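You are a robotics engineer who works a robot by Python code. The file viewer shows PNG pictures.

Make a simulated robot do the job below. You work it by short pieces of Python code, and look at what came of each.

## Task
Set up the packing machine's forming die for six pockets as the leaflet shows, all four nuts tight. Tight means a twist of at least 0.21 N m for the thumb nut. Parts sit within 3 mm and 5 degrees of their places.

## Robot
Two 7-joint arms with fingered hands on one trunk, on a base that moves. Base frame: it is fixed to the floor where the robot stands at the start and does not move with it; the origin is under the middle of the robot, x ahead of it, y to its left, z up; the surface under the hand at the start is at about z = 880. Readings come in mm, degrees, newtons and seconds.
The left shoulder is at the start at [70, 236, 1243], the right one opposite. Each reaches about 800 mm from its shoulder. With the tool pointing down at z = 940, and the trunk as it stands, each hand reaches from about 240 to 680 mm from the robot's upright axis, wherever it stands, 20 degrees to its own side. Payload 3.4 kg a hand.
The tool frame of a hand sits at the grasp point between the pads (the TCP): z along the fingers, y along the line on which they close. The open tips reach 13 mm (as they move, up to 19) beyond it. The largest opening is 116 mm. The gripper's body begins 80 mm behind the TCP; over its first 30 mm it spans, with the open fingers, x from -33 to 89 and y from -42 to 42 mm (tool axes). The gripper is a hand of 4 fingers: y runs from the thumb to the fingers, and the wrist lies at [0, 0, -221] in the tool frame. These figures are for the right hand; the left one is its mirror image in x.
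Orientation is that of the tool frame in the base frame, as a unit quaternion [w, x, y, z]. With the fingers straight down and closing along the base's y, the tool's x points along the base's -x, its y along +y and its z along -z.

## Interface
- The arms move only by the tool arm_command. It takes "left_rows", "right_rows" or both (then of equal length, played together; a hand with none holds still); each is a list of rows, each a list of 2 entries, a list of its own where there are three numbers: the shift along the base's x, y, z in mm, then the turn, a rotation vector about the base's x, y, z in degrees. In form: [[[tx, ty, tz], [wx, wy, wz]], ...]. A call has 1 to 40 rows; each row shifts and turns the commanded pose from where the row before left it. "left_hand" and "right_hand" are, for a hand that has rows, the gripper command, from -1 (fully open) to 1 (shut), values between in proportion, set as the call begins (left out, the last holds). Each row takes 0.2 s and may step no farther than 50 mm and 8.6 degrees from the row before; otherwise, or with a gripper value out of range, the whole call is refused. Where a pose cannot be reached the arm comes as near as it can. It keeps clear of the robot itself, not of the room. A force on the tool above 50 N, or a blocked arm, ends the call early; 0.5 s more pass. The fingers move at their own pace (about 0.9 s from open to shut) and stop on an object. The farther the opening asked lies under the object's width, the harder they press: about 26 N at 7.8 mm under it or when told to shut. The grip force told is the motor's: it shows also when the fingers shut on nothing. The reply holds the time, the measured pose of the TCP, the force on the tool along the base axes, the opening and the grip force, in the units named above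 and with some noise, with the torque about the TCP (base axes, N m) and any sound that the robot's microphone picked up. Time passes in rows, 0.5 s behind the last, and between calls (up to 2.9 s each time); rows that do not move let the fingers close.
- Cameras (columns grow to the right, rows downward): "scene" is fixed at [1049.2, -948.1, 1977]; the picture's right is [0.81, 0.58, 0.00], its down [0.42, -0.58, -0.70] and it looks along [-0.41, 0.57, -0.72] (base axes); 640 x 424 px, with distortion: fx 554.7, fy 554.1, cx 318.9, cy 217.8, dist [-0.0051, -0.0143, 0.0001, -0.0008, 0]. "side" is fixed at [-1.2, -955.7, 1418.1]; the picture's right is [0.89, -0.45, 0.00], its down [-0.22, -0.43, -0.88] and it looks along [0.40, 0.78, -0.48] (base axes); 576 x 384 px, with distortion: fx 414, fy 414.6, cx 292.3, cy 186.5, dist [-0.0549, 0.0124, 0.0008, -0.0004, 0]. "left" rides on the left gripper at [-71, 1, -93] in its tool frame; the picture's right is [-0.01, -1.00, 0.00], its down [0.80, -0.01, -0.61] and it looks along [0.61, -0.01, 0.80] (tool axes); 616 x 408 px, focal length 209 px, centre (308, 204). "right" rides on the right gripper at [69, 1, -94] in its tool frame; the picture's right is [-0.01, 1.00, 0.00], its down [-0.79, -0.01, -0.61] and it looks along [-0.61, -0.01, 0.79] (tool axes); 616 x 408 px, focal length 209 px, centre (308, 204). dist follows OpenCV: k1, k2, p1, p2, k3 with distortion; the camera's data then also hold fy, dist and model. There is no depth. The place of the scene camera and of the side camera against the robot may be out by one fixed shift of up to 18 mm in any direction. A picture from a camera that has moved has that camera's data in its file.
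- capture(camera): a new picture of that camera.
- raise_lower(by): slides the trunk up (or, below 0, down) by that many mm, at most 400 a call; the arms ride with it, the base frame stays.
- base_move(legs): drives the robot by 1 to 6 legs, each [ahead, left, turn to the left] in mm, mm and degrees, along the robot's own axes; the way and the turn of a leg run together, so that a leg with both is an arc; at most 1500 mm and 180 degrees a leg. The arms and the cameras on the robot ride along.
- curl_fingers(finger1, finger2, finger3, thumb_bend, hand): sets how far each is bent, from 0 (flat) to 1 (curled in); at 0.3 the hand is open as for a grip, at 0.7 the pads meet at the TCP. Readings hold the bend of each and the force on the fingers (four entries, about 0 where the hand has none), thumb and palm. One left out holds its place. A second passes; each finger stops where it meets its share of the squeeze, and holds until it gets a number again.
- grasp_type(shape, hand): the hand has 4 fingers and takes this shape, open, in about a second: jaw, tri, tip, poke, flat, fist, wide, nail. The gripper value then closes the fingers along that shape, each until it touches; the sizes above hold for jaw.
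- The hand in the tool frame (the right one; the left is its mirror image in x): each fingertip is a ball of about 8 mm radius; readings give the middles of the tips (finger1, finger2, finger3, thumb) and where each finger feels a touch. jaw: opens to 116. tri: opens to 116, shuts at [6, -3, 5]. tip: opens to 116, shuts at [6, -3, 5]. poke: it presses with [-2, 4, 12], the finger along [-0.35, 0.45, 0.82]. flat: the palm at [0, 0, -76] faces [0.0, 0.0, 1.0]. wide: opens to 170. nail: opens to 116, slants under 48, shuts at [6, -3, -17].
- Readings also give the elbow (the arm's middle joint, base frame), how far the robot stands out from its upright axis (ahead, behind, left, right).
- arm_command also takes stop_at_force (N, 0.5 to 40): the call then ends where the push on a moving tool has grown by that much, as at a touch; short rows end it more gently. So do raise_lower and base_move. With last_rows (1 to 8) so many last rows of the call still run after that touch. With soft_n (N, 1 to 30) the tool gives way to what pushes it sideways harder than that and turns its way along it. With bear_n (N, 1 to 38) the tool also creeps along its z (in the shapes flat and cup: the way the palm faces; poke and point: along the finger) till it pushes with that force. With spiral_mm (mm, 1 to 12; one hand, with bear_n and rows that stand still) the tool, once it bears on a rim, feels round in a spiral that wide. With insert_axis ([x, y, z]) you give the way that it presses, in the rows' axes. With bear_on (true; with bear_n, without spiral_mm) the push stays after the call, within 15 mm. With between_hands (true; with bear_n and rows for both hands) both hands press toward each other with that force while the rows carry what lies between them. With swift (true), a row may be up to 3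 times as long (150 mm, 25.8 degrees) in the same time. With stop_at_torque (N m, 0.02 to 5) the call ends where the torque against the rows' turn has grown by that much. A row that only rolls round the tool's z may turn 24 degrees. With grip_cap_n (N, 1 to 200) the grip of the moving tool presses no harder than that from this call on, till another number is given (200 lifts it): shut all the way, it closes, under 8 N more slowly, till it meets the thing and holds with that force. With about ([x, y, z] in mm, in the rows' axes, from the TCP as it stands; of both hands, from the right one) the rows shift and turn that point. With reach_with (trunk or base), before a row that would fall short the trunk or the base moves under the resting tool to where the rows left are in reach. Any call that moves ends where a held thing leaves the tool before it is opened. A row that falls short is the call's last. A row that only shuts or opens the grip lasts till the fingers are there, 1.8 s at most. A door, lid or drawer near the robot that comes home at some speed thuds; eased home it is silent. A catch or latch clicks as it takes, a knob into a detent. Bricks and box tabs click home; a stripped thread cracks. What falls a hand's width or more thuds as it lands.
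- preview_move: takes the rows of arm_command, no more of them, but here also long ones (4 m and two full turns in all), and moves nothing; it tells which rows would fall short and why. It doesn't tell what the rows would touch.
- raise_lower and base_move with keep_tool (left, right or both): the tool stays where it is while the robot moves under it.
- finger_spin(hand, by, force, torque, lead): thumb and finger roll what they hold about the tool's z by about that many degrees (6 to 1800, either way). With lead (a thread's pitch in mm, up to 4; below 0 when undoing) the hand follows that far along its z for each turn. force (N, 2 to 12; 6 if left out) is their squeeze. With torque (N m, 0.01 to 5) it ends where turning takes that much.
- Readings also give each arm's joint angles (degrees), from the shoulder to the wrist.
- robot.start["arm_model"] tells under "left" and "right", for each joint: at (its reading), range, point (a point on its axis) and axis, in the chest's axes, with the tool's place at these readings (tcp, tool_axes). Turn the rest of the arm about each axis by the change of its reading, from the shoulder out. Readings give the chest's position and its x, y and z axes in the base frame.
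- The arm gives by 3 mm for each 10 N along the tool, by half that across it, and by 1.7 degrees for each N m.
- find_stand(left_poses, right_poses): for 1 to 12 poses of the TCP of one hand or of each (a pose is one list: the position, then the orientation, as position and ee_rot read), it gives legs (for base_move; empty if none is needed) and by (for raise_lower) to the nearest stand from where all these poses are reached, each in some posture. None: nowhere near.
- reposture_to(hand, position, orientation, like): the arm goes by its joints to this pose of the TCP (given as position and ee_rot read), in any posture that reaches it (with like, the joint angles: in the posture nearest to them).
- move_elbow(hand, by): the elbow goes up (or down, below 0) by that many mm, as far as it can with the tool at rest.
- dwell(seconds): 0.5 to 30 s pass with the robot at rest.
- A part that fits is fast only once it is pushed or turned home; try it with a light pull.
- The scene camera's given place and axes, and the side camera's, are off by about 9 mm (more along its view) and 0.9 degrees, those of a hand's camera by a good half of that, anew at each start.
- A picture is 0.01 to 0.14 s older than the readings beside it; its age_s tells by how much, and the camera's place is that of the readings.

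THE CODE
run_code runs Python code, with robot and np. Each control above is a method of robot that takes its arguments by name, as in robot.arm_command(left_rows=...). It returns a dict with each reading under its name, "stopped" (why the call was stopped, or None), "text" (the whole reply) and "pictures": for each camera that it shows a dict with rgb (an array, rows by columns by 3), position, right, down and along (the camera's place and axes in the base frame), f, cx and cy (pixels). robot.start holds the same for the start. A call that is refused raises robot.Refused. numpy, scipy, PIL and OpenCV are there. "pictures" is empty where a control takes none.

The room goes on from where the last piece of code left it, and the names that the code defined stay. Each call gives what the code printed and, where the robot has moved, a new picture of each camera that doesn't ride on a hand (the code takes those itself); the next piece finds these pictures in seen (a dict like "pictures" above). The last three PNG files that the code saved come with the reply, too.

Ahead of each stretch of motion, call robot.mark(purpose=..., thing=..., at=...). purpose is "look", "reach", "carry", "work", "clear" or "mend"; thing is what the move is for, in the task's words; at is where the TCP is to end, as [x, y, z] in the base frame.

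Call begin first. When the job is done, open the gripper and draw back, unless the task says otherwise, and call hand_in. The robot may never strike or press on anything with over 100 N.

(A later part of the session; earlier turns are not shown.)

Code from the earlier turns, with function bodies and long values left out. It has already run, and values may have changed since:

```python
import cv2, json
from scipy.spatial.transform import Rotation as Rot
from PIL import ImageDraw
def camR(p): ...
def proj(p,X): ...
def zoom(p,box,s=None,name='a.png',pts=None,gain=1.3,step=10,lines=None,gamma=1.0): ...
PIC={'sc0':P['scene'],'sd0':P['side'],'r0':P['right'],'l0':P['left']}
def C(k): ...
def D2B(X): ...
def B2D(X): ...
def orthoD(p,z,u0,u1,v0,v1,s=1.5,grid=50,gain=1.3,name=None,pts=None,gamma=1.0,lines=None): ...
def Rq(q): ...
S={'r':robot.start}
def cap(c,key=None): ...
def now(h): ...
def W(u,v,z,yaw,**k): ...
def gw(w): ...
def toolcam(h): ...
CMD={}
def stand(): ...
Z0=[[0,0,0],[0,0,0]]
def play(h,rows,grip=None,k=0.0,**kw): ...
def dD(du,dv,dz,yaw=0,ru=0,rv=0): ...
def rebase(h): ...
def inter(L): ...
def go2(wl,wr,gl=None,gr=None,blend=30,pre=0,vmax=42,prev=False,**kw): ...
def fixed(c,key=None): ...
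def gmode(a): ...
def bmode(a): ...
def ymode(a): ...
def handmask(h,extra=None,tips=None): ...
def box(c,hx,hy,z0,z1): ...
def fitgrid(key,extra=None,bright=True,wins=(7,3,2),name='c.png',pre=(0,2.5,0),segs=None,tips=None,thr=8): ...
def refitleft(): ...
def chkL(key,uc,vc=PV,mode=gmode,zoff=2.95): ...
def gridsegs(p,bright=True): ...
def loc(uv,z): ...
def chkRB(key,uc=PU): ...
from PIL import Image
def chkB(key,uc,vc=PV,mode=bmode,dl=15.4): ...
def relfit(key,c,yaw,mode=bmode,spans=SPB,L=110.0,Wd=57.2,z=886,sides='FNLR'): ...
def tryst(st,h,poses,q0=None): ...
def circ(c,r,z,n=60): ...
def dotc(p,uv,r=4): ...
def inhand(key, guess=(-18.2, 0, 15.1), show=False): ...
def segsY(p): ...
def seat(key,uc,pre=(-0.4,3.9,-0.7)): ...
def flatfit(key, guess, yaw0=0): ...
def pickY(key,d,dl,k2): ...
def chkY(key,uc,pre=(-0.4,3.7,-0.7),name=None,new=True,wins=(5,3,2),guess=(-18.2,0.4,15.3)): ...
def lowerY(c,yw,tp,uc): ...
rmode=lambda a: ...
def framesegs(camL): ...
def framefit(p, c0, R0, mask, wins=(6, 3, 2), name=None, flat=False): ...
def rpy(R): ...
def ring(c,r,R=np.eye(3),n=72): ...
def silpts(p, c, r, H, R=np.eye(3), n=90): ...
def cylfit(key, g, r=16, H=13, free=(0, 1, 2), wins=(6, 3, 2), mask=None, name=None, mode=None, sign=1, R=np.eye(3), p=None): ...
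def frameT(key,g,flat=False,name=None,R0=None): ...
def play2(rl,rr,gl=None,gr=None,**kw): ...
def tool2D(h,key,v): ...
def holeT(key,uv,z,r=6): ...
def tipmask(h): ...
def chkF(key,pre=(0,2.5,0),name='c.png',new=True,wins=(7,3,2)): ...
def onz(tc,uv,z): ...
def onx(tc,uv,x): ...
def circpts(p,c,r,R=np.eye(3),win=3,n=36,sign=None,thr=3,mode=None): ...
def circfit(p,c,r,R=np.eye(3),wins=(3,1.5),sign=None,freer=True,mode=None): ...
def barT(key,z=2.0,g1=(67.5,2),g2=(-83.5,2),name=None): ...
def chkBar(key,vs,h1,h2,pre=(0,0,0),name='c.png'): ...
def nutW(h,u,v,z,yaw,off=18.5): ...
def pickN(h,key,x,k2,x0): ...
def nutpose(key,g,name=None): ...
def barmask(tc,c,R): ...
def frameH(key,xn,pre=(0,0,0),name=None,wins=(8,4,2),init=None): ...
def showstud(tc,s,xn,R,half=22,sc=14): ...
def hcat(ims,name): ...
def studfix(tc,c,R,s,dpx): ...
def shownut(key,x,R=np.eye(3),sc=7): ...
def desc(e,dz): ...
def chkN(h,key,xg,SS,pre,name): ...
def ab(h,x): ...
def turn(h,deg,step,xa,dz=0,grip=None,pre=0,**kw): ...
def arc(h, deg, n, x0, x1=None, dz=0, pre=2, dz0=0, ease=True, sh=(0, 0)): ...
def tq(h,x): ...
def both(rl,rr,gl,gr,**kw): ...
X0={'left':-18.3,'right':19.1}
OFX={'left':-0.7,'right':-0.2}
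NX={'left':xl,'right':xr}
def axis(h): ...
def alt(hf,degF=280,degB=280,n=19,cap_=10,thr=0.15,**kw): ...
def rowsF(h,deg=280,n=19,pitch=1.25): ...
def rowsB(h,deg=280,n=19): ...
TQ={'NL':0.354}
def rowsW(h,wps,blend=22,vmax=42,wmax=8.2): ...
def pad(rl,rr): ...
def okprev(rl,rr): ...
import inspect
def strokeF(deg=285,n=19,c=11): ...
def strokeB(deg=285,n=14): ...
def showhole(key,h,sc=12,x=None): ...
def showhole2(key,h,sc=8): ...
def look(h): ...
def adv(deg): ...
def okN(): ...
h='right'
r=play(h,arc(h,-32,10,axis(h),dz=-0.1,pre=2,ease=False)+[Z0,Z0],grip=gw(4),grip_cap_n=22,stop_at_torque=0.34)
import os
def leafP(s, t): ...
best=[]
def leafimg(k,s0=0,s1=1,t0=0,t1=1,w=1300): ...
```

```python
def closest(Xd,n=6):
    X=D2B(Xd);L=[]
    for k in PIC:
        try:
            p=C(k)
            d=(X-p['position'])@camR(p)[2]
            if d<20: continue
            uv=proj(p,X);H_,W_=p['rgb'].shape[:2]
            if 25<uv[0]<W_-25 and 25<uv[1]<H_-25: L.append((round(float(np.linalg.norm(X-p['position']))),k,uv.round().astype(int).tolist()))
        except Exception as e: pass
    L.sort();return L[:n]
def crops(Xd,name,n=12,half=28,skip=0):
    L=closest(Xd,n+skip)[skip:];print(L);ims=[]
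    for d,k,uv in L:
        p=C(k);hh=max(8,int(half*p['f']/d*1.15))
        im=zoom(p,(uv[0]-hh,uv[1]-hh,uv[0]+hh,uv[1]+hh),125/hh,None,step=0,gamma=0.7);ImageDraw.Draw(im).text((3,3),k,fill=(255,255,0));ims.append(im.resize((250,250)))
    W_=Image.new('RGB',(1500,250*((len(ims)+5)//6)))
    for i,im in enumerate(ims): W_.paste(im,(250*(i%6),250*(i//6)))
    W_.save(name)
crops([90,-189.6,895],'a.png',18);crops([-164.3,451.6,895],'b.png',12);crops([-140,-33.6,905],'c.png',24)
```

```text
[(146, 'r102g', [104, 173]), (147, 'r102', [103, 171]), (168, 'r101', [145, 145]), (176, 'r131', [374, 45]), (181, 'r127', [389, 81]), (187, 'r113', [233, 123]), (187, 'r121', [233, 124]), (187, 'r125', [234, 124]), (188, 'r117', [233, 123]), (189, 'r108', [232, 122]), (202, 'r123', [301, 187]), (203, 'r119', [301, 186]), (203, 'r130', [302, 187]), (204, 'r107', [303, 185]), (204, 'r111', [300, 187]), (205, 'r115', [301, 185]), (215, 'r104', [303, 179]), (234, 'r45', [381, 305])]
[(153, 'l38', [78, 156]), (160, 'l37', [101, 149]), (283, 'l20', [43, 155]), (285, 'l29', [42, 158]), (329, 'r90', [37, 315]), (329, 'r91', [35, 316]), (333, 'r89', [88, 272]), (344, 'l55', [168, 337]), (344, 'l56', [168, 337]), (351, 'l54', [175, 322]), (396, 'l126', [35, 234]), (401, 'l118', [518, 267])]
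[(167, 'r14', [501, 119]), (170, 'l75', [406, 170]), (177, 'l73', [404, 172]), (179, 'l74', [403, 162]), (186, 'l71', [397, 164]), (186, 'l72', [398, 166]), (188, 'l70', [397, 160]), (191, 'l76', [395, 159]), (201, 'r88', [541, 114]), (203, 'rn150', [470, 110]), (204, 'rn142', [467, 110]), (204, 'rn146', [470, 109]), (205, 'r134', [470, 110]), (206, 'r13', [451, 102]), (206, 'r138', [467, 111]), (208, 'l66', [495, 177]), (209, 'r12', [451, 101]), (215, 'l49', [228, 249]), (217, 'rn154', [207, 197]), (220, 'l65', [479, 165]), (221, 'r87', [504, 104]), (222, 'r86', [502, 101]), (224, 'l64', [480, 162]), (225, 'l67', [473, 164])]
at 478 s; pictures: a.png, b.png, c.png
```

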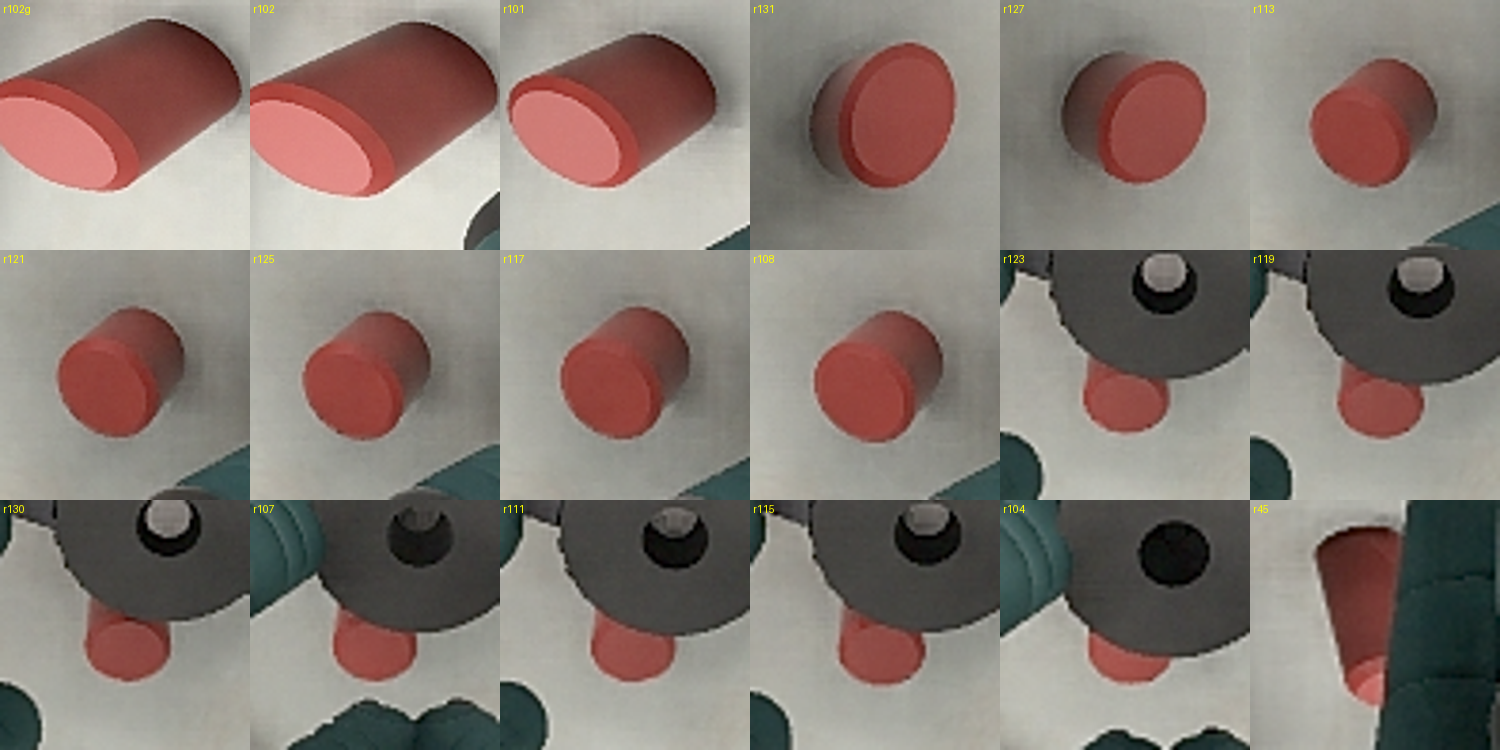

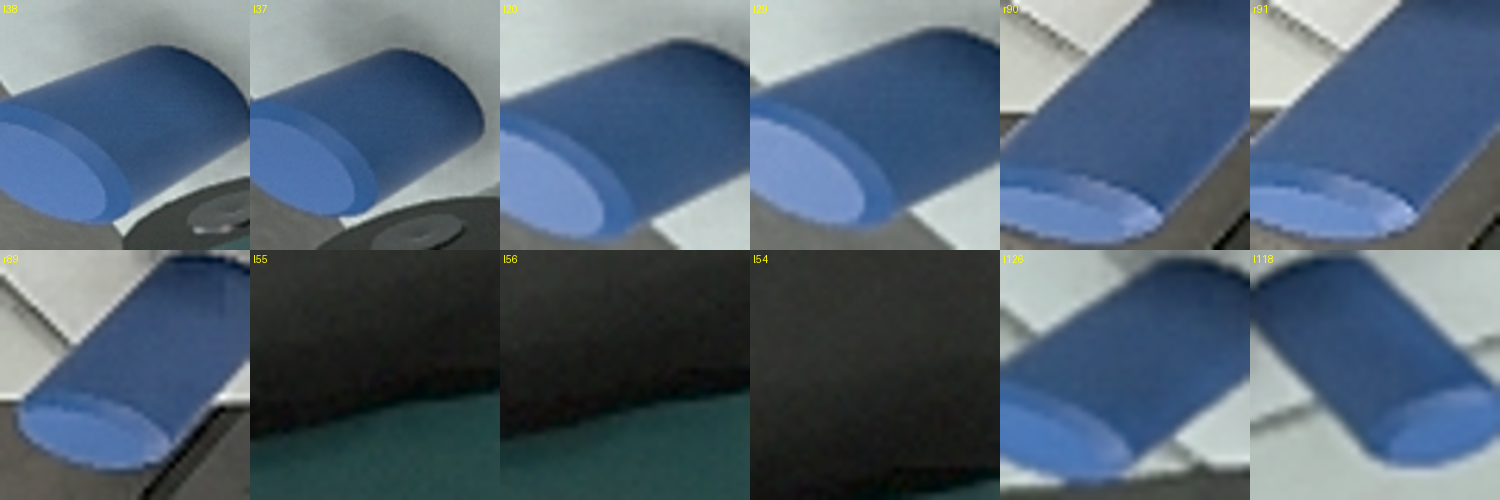

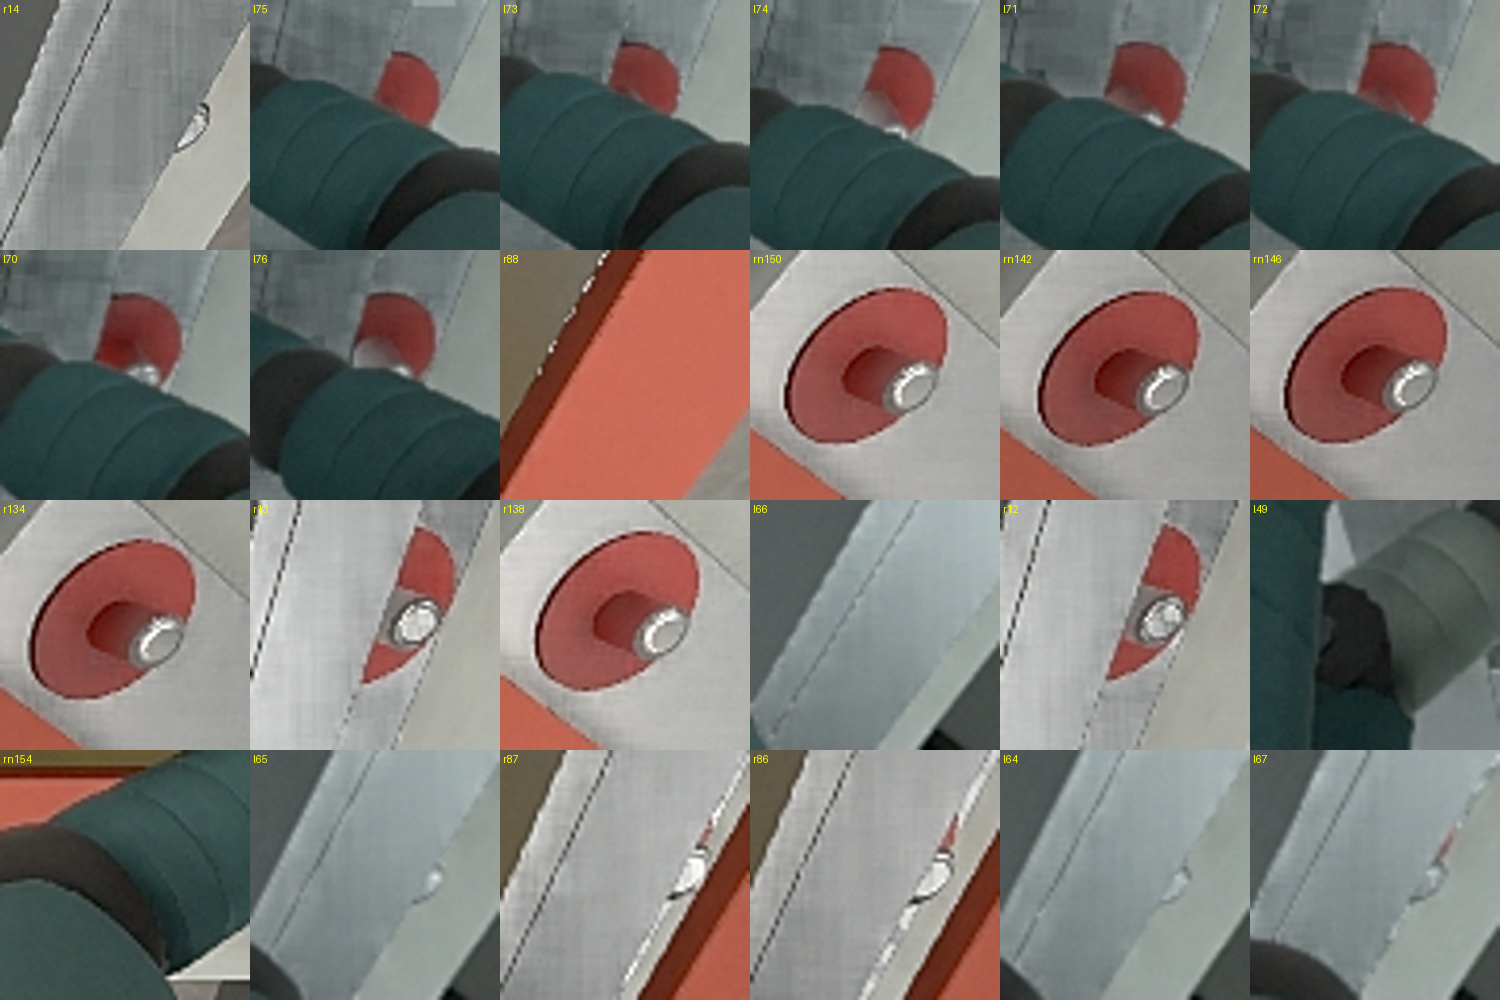

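```python
st=stand();print(np.round(st,1))
for du in (0,-50,-90):
    s2=(st[0]+du,st[1],st[2],st[3]);print('du',du)
    for y in (0,30,60):
        print(tryst(s2,'left',[('pickB%d'%y,nutW('left',-164.3,451.6,900,y))],S['r']['left_joint angles']))
    print(tryst(s2,'left',[('hovN',nutW('left',-140.3,33.3,965,0)),('nip',nutW('left',-140.3,33.3,920,0))],S['r']['left_joint angles']))
    print(tryst(s2,'right',[('pickR',nutW('right',90,-189.6,900,-108)),('hovN',nutW('right',-140,-33.6,965,180)),('nip',nutW('right',-140,-33.6,920,180))],S['r']['right_joint angles']))
fixed if False else None
p=seen['scene']
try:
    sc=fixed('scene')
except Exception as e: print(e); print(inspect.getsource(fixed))
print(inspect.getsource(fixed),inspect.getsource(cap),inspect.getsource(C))
```

```text
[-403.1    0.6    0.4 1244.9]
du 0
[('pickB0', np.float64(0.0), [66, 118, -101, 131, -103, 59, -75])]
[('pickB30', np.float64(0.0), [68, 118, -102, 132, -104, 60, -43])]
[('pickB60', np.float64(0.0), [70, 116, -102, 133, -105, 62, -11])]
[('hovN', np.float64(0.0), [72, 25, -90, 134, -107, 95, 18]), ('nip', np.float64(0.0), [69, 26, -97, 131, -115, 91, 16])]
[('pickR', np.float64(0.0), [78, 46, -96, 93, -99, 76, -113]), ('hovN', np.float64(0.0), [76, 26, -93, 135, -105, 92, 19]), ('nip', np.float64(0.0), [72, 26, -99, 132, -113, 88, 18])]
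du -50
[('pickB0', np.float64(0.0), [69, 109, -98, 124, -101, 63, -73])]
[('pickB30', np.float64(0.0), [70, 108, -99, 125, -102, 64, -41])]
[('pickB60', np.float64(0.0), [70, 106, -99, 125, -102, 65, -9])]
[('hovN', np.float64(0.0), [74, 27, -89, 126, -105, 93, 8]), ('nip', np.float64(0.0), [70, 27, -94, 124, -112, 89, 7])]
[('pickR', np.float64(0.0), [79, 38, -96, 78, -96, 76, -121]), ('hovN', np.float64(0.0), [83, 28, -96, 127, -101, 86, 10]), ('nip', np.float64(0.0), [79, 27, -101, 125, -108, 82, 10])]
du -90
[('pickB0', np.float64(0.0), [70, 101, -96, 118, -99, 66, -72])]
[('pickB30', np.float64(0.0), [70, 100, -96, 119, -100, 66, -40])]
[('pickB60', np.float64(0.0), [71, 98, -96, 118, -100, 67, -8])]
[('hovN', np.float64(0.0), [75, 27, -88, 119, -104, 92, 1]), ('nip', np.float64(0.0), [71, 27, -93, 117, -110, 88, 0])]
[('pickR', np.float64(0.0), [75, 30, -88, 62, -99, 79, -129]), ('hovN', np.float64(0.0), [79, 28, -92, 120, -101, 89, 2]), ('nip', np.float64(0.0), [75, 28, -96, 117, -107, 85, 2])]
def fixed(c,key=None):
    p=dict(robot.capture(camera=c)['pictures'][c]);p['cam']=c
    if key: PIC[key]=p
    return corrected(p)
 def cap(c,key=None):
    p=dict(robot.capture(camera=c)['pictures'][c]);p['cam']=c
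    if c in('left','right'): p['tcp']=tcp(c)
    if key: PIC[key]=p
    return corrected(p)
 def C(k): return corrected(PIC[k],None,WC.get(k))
at 478 s; pictures: none, as the robot has not moved
```

```python
sc=fixed('scene','s160');sd=fixed('side','d160')
def handlines(h,w,op=40):
    u,v,z,y=w;d=np.array([np.cos(np.radians(y)),np.sin(np.radians(y))])*(1 if h=='left' else -1);n=np.array([-d[1],d[0]]);c=np.array([u,v]);L=[]
    t=np.linspace(0,2*np.pi,20)
    for a in(-19,19):
        for b in(-1,1): L.append(c+a*d+b*(op/2+8)*n+8*np.c_[np.cos(t),np.sin(t)])
    L.append(np.array([c+a*d+b*n for a,b in[(-33,-66),(33,-66),(33,66),(-33,66),(-33,-66)]]))
    L.append(np.array([c+a*d+b*n for a,b in[(33,-22),(89,-22),(89,22),(33,22)]]))
    return L
wR=nutW('right',90,-189.6,900,-108);wB=nutW('left',-164.3,451.6,900,20)
a=orthoD(sc,884,-100,250,-420,-60,s=2.2,lines=handlines('right',wR),gamma=0.8)
b=orthoD(sc,884,-260,90,280,600,s=2.2,lines=handlines('left',wB),gamma=0.8)
hcat([b,a],'a.png')
Lw=[W(*nutW('left',75.5,129.7,1005,2)),W(*nutW('left',-164.3,451.6,975,20)),W(*nutW('left',-164.3,451.6,930,20))]
Rw=[W(*nutW('right',-75.5,-129.7,1005,149.5)),W(*nutW('right',40,-189.6,1005,-130)),W(*nutW('right',90,-189.6,985,-108)),W(*nutW('right',90,-189.6,930,-108))]
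print(robot.preview_move(left_rows=rowsW('left',Lw+[W(*wB),W(*nutW('left',-164.3,451.6,960,20))])+[])['text'])
def longrows(h,wps):
    p,R=CMD[h];out=[]
    for q,Q in wps:
        out.append([(q-p).tolist(),np.degrees(Rot.from_matrix(Q@R.T).as_rotvec()).tolist()]);p,R=q,Q
    return out
print(robot.preview_move(left_rows=longrows('left',Lw+[W(*wB),W(*nutW('left',-164.3,451.6,960,20)),W(*nutW('left',-140.3,33.3,965,0)),W(*nutW('left',-140.3,33.3,918,0))]))['text'])
print(robot.preview_move(right_rows=longrows('right',Rw+[W(*wR),W(*nutW('right',90,-189.6,1010,-108)),W(*nutW('right',-140,-33.6,1000,180)),W(*nutW('right',-140,-33.6,918,180))]))['text'])
```

```text
every row is in reach
left fingertips at the last pose, as now bent (base frame): [[117.0, 340.0, 954.0], [97.0, 305.0, 959.0], [103.0, 297.0, 959.0], [140.0, 311.0, 956.0]]
left hand would fall short: row 6, 7 (row 6: joint 4 at its end (1 is at the shoulder); short by 369.0 mm and 18.0 degrees; another posture of the arm reaches the last pose; with reach_with the robot looks for a place from which the rows are in reach)
left fingertips at the last pose, as now bent (base frame): [[277.0, -47.0, 913.0], [245.0, -73.0, 918.0], [248.0, -82.0, 918.0], [288.0, -82.0, 914.0]]
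every row is in reach
right fingertips at the last pose, as now bent (base frame): [[308.0, -144.0, 915.0], [267.0, -143.0, 919.0], [264.0, -133.0, 919.0], [295.0, -109.0, 915.0]]
at 478 s; pictures: scene, side, a.png
```

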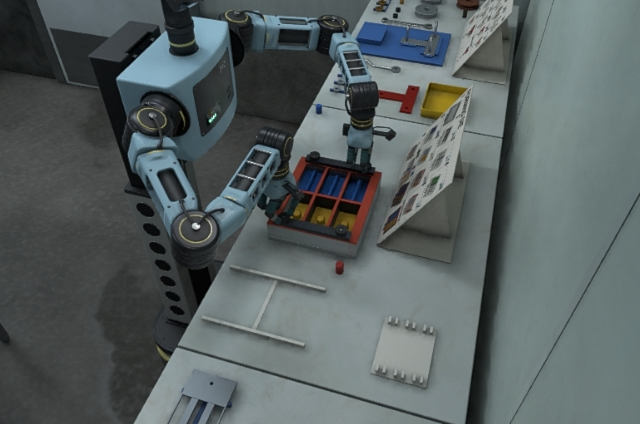

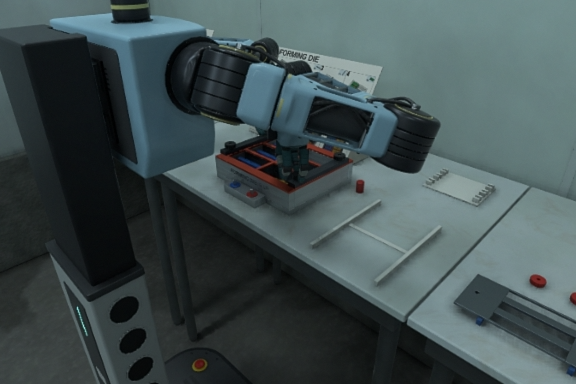

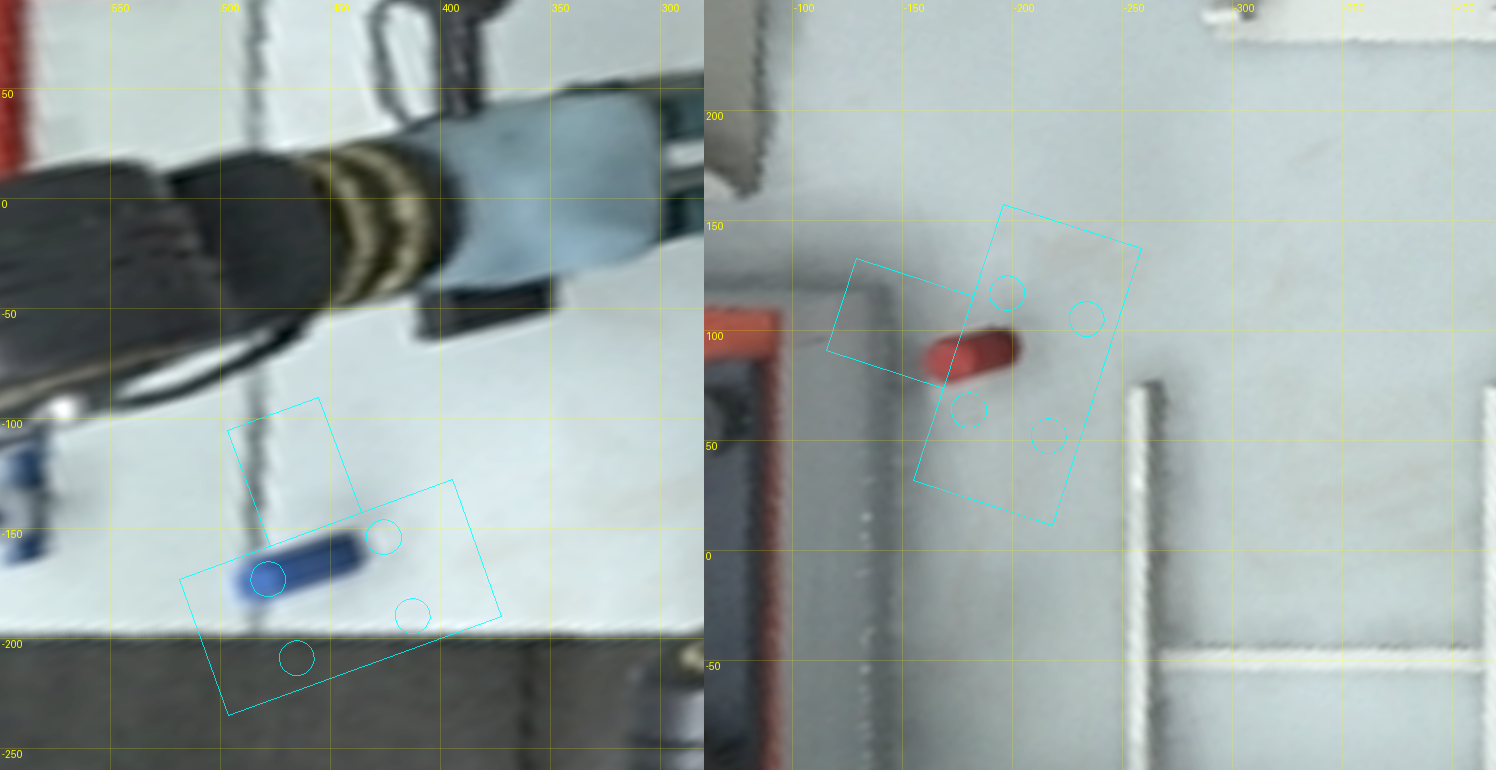

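```python
def arcL(z,y0=20,y1=0): return [W(*nutW('left',-70,375,z,y0*0.8+y1*0.2)),W(*nutW('left',-30,240,z,(y0+y1)/2)),W(*nutW('left',-65,115,z,y0*0.2+y1*0.8))]
print(robot.preview_move(left_rows=longrows('left',Lw+[W(*wB),W(*nutW('left',-164.3,451.6,950,20))]+arcL(1005)+[W(*nutW('left',-140.3,33.3,1000,0)),W(*nutW('left',-140.3,33.3,918,0))]))['text'])
for h in('left','right'): rebase(h)
pl,pr=B2D(CMD['left'][0]),B2D(CMD['right'][0])
Lw=[W(pl[0],pl[1],1002,2.1),W(-60,370,1002,15),W(*nutW('left',-164.3,451.6,965,20)),W(*nutW('left',-164.3,451.6,934,20))]
Rw=[W(pr[0],pr[1],1002,149.5),W(*nutW('right',0,-185,1005,-160)),W(*nutW('right',90,-192,998,-108)),W(*nutW('right',90,-190.5,932,-108))]
go2(Lw,Rw,blend=24,pre=2,prev=True)
```

```text
every row is in reach
left fingertips at the last pose, as now bent (base frame): [[277.0, -47.0, 913.0], [245.0, -73.0, 918.0], [248.0, -82.0, 918.0], [288.0, -82.0, 914.0]]
18 every row is in reach
left fingertips at the last pose, as now bent (base frame): [[117.0, 340.0, 928.0], [96.0, 305.0, 934.0], [102.0, 297.0, 934.0], [139.0, 311.0, 930.0]]
right fingertips at the last pose, as now bent (base frame): [[588.0, -201.0, 929.0], [574.0, -239.0, 933.0], [564.0, -239.0, 933.0], [551.0, -202.0, 929.0]]
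at 478 s; pictures: scene, side
```

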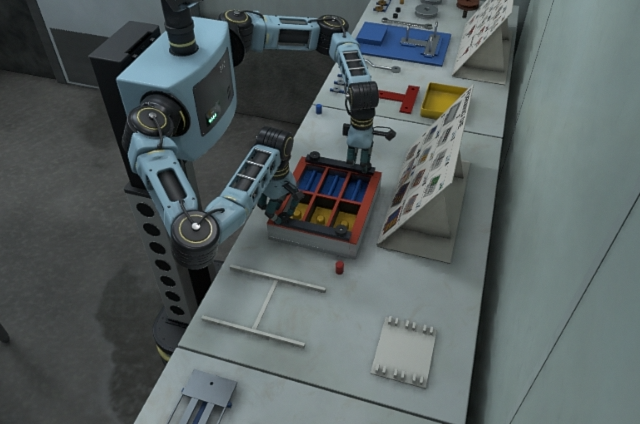

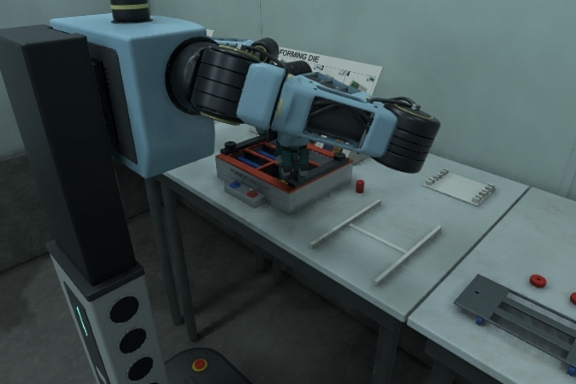

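```python
Lw=[W(pl[0],pl[1],1012,2.1),W(-60,370,1004,15),W(*nutW('left',-164.3,451.6,965,20)),W(*nutW('left',-164.3,451.6,934,20))]
Rw=[W(pr[0],pr[1],1010,149.5),W(*nutW('right',0,-185,1008,-160)),W(*nutW('right',90,-192,1000,-108)),W(*nutW('right',90,-190.5,932,-108))]
robot.mark(purpose="reach",thing="blue cap and red cap",at=[float(x) for x in Lw[-1][0]])
r=go2(Lw,Rw,gl=gw(41),gr=gw(41),blend=20,pre=2)
cap('left','lc1');cap('right','rc1')
def capfit(h,key,z,name=None,free=(0,1,2),x=None,wins=(8,4,2)):
    g=(X0[h],0,z) if x is None else x
    return cylfit(key,g,r=9.5,H=26.5,free=free,mask=tipmask(h),mode=(bmode if h=='left' else rmode),sign=-1,wins=wins,name=name)
xl=capfit('left','lc1',now('left')[0][2]-907.5,'a.png');xr=capfit('right','rc1',now('right')[0][2]-906,'b.png')
```

```text
left t 484.2 D [-180.7  447.8  934.8] est [-181.4  446.   934.2] yaw/tilt [19.55 -0.08 -0.34] F [0.9 0.1 0.5] T [ 0.   -0.03  0.02] w 40.4 g 0.0 q [71, 123, -98, 135, -99, 66, -58] stop None
right t 484.2 D [  85.4 -205.7  933.2] est [  84.6 -207.4  932.3] yaw/tilt [-108.51    0.19   -0.14] F [ 0.1 -0.   0.7] T [0.03 0.02 0.  ] w 41.1 g 0.1 q [68, 47, -78, 97, -105, 88, -113] stop None
cyl [-21.02  -4.84  18.1    9.5   26.5 ] n 90 med 0.04
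cyl [22.51  0.92 15.04  9.5  26.5 ] n 55 med 0.08
at 484 s; pictures: scene, side, a.png, b.png
```

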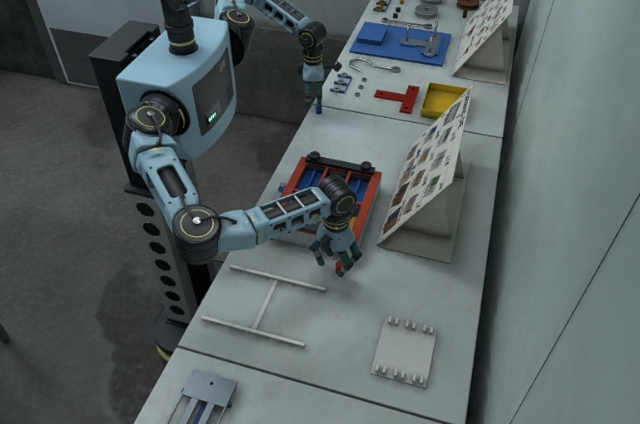

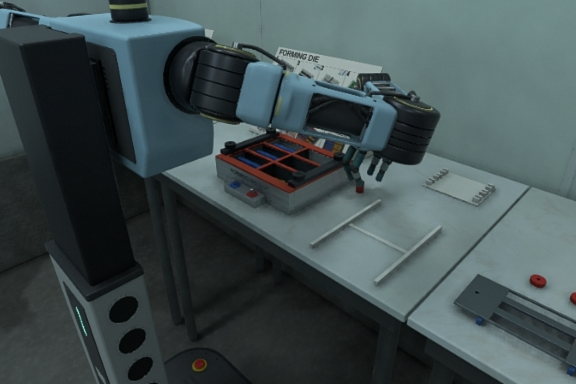

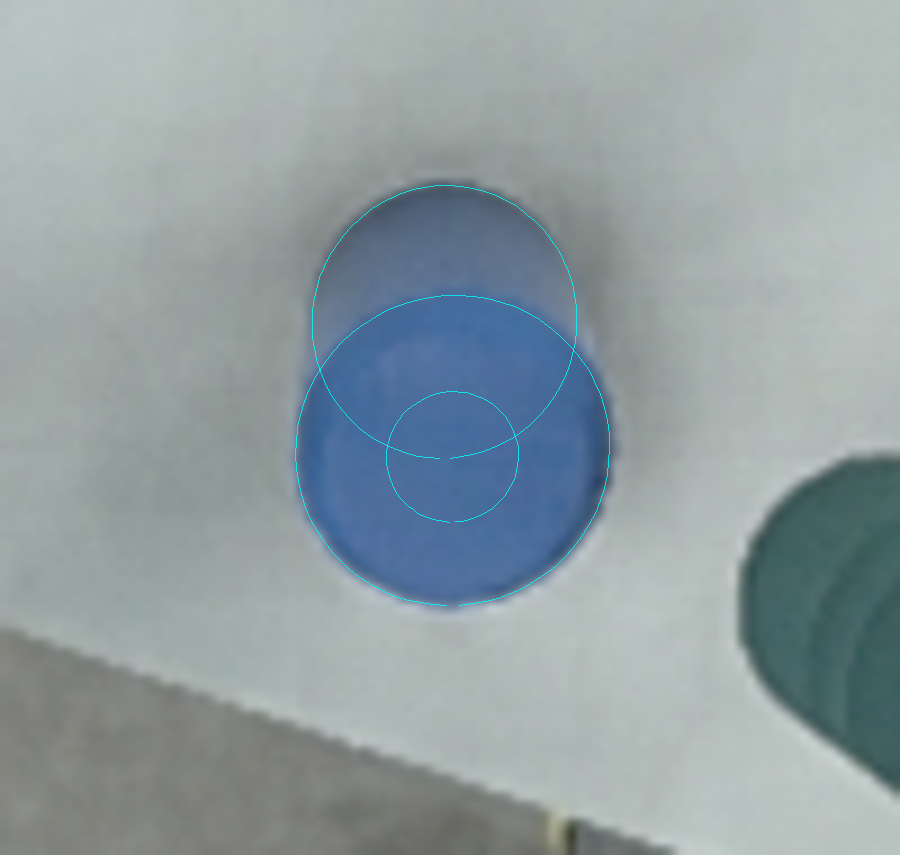

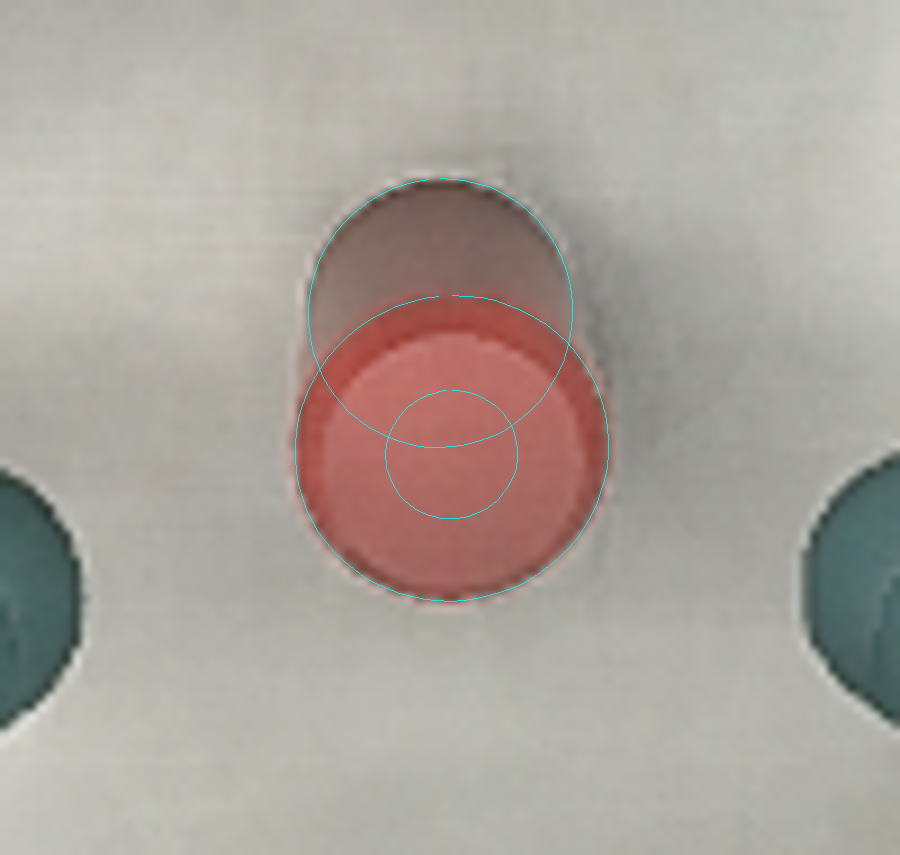

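```python
def capfit2(h,key,zb):
    x=cylfit(key,(X0[h],0 if h=='right' else -5,zb-28.5),r=10.25,H=28.5,free=(0,1,3,4),mask=tipmask(h),mode=(bmode if h=='left' else rmode),sign=-1,wins=(6,3,2))
    c=toolcam(h)['position'];s=(zb-c[2])/(x[2]+x[4]-c[2]);y=np.r_[c+(x[:3]-c)*s,x[3:]*s];print(h,y.round(2));return y
yl=capfit2('left','lc1',now('left')[0][2]-880.4);yr=capfit2('right','rc1',now('right')[0][2]-878.9)
print(X0,OFX,S['r']['left_fingertips'],S['r']['right_fingertips'])
print(CMD['left'][0]-now('left')[0],CMD['right'][0]-now('right')[0])
Image.fromarray(np.hstack([PIC['lc1']['rgb'],PIC['rc1']['rgb']])).save('a.png')
```

```text
cyl [-18.29  -5.11  25.88  10.18  27.9 ] n 90 med 0.03
left [-18.11  -5.13  26.37  10.22  28.02]
cyl [18.45  1.27 25.75 10.45 28.23] n 55 med 0.12
right [18.37  1.28 25.97 10.47 28.28]
{'left': -18.3, 'right': 19.1} {'left': -0.7, 'right': -0.2} [[-18.6, 29.0, 4.9], [19.1, 27.6, 3.6], [18.3, -27.4, 3.6], [-18.7, -28.2, 5.9]] [[18.8, 29.1, 4.5], [-19.1, 27.1, 4.1], [-19.3, -28.2, 4.4], [19.4, -27.5, 4.2]]
[-0.09032872 -1.89040746 -0.54802801] [-0.22455588 -1.85160483 -0.80523631]
at 484 s; pictures: a.png
```

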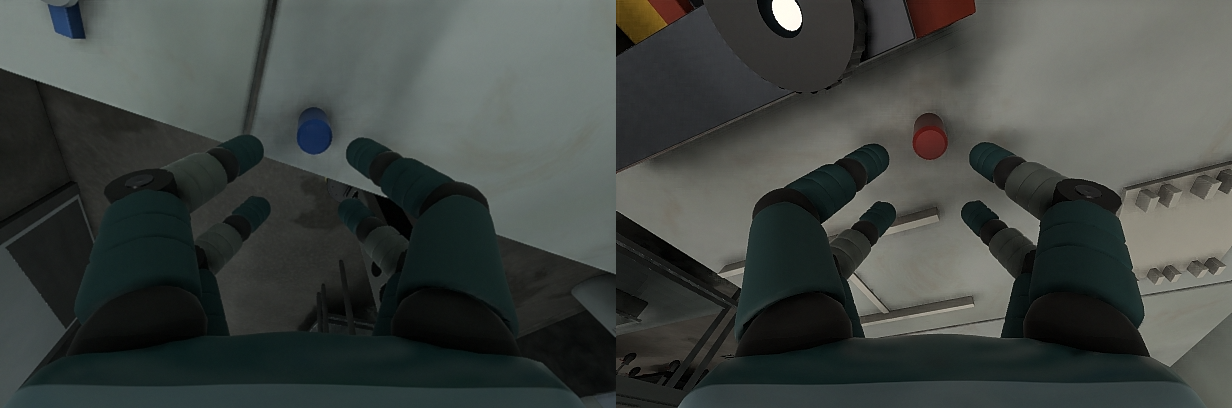

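```python
RC,HC=10.27,28.2
def capfit(h,key,g,free=(0,1,2),name=None,wins=(5,2.5,1.5),R=np.eye(3)):
    return cylfit(key,g,r=RC if h=='left' else RC+0.08,H=HC,free=free,mask=tipmask(h),mode=(bmode if h=='left' else rmode),sign=-1,wins=wins,name=name,R=R)
el=tool2D('left','lc1',[yl[0]-X0['left'],yl[1]-0.3,yl[2]+yl[4]-21]);er=tool2D('right','rc1',[yr[0]-X0['right'],yr[1]-0.3,yr[2]+yr[4]-21])
print(el.round(2),er.round(2))
r=play2(desc(el,el[2]),desc(er,er[2]))
cap('left','lc2');cap('right','rc2')
xl=capfit('left','lc2',(X0['left'],0,21-HC),name='a.png');xr=capfit('right','rc2',(X0['right'],0,21-HC),name='b.png')
```

```text
[  1.59  -5.38 -33.36] [  0.8   -1.09 -33.25]
left t 485.5 D [-179.7  440.3  901.9] est [-179.8  440.7  900.9] yaw/tilt [19.65 -0.08 -0.5 ] F [0.4 0.2 0.7] T [-0.01 -0.02  0.01] w 40.4 g 0.0 q [69, 118, -102, 133, -104, 60, -54] stop None
right t 485.5 D [  84.6 -206.8  899.4] est [  85.4 -208.5  899.1] yaw/tilt [-108.39    0.14   -0.21] F [ 0.4 -0.7 -0.5] T [-0.01  0.03  0.  ] w 41.1 g 0.1 q [65, 46, -79, 94, -108, 84, -114] stop None
cyl [-18.41   1.77  -6.91  10.27  28.2 ] n 87 med 0.19
cyl [19.13  0.63 -8.44 10.35 28.2 ] n 53 med 0.03
at 486 s; pictures: scene, side, a.png, b.png
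```

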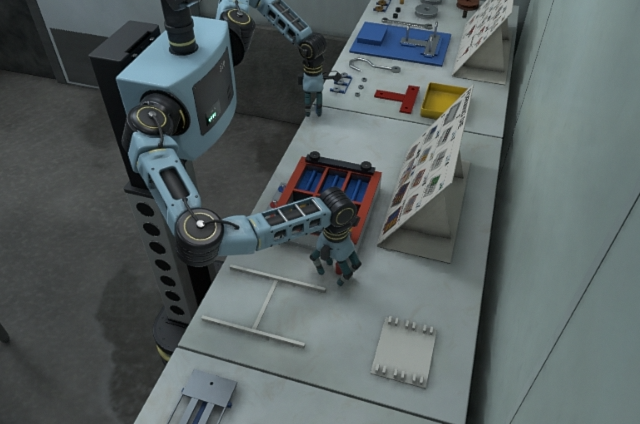

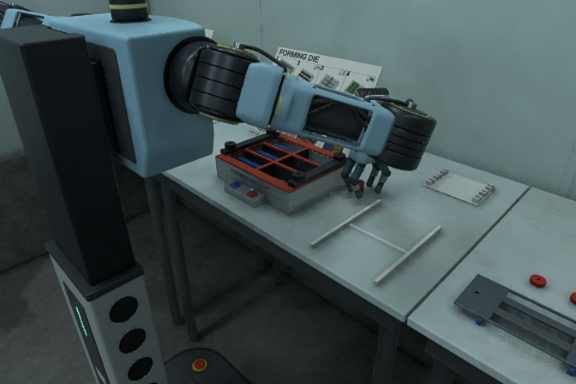

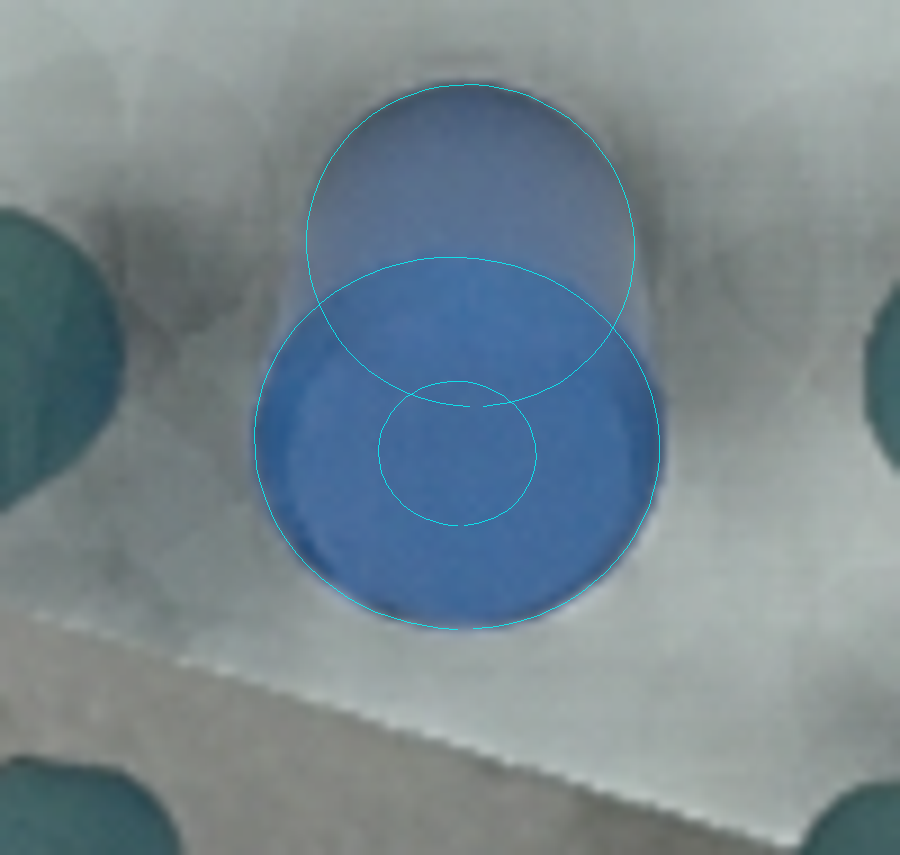

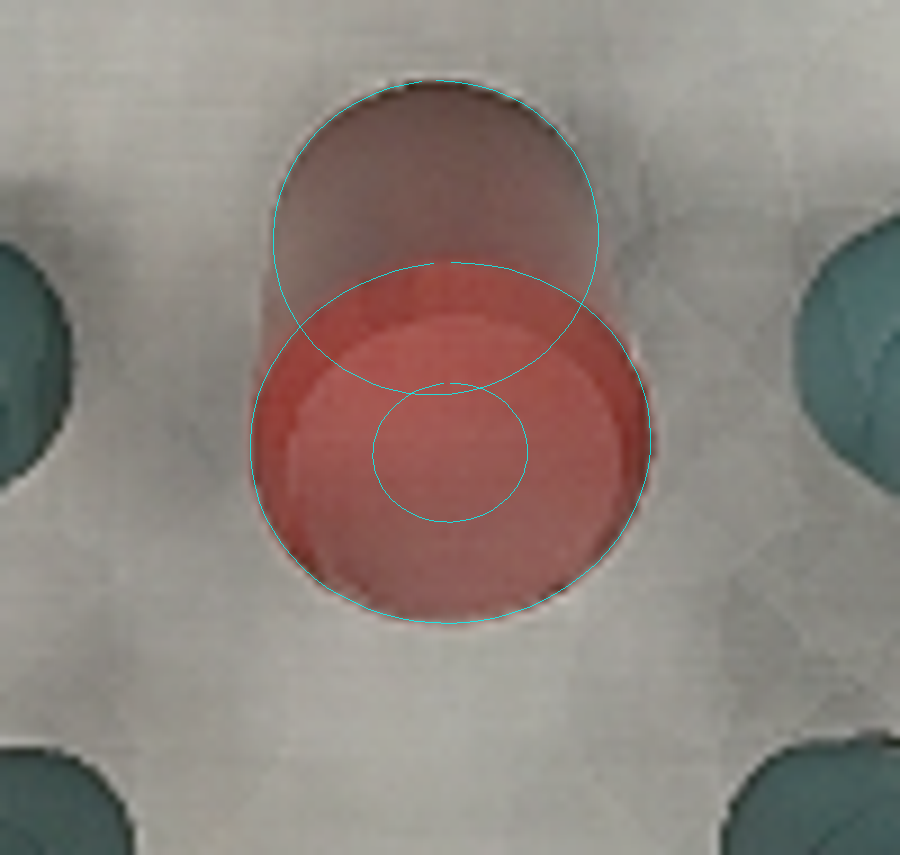

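```python
el=tool2D('left','lc2',[0,xl[1]-0.3,0])
r=play2([dD(el[0],el[1],0),Z0,Z0],[Z0,Z0,Z0],gl=gw(6),gr=gw(6),grip_cap_n=15)
for h in('left','right'): print(r[h+'_finger forces'],r[h+'_fingertips'],r[h+'_touch'])
cap('left','lc3');cap('right','rc3')
xl=capfit('left','lc3',(X0['left'],0,xl[2]),name='a.png');xr=capfit('right','rc3',(X0['right'],0,xr[2]),name='b.png')
```

```text
left t 487.0 D [-180.9  443.2  901.1] est [-180.3  442.   900.9] yaw/tilt [19.64 -0.1  -0.42] F [-0.2  0.1  0.1] T [0.   0.01 0.01] w 16.4 g 14.8 q [69, 119, -102, 133, -104, 60, -54] stop None
right t 487.0 D [  84.4 -206.7  899.4] est [  85.4 -208.5  899.1] yaw/tilt [-108.4     0.15   -0.19] F [0.  0.3 0. ] T [-0.02 -0.03  0.01] w 16.9 g 15.3 q [65, 46, -79, 94, -108, 84, -114] stop None
[13.8, 0.1, 0.0, 0.0, 13.7, 0.0] [[-18.4, 15.7, 3.9], [18.7, 5.2, -0.3], [18.6, -5.5, -0.2], [-19.2, -15.2, 3.8]] [[-18.1, 11.2, 3.9], None, None, [-18.7, -9.6, 4.5]]
[13.5, 0.0, 0.0, 0.1, 13.4, 0.0] [[19.0, 15.8, 4.1], [-19.3, 5.5, 0.3], [-18.4, -4.8, -0.5], [19.5, -14.2, 2.3]] [[19.1, 10.3, 3.5], None, None, [18.2, -9.6, 4.1]]
cyl [-18.03   0.71  -7.23  10.27  28.2 ] n 70 med 0.24
cyl [ 19.61   0.71 -10.02  10.35  28.2 ] n 47 med 0.23
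at 487 s; pictures: scene, side, a.png, b.png
```

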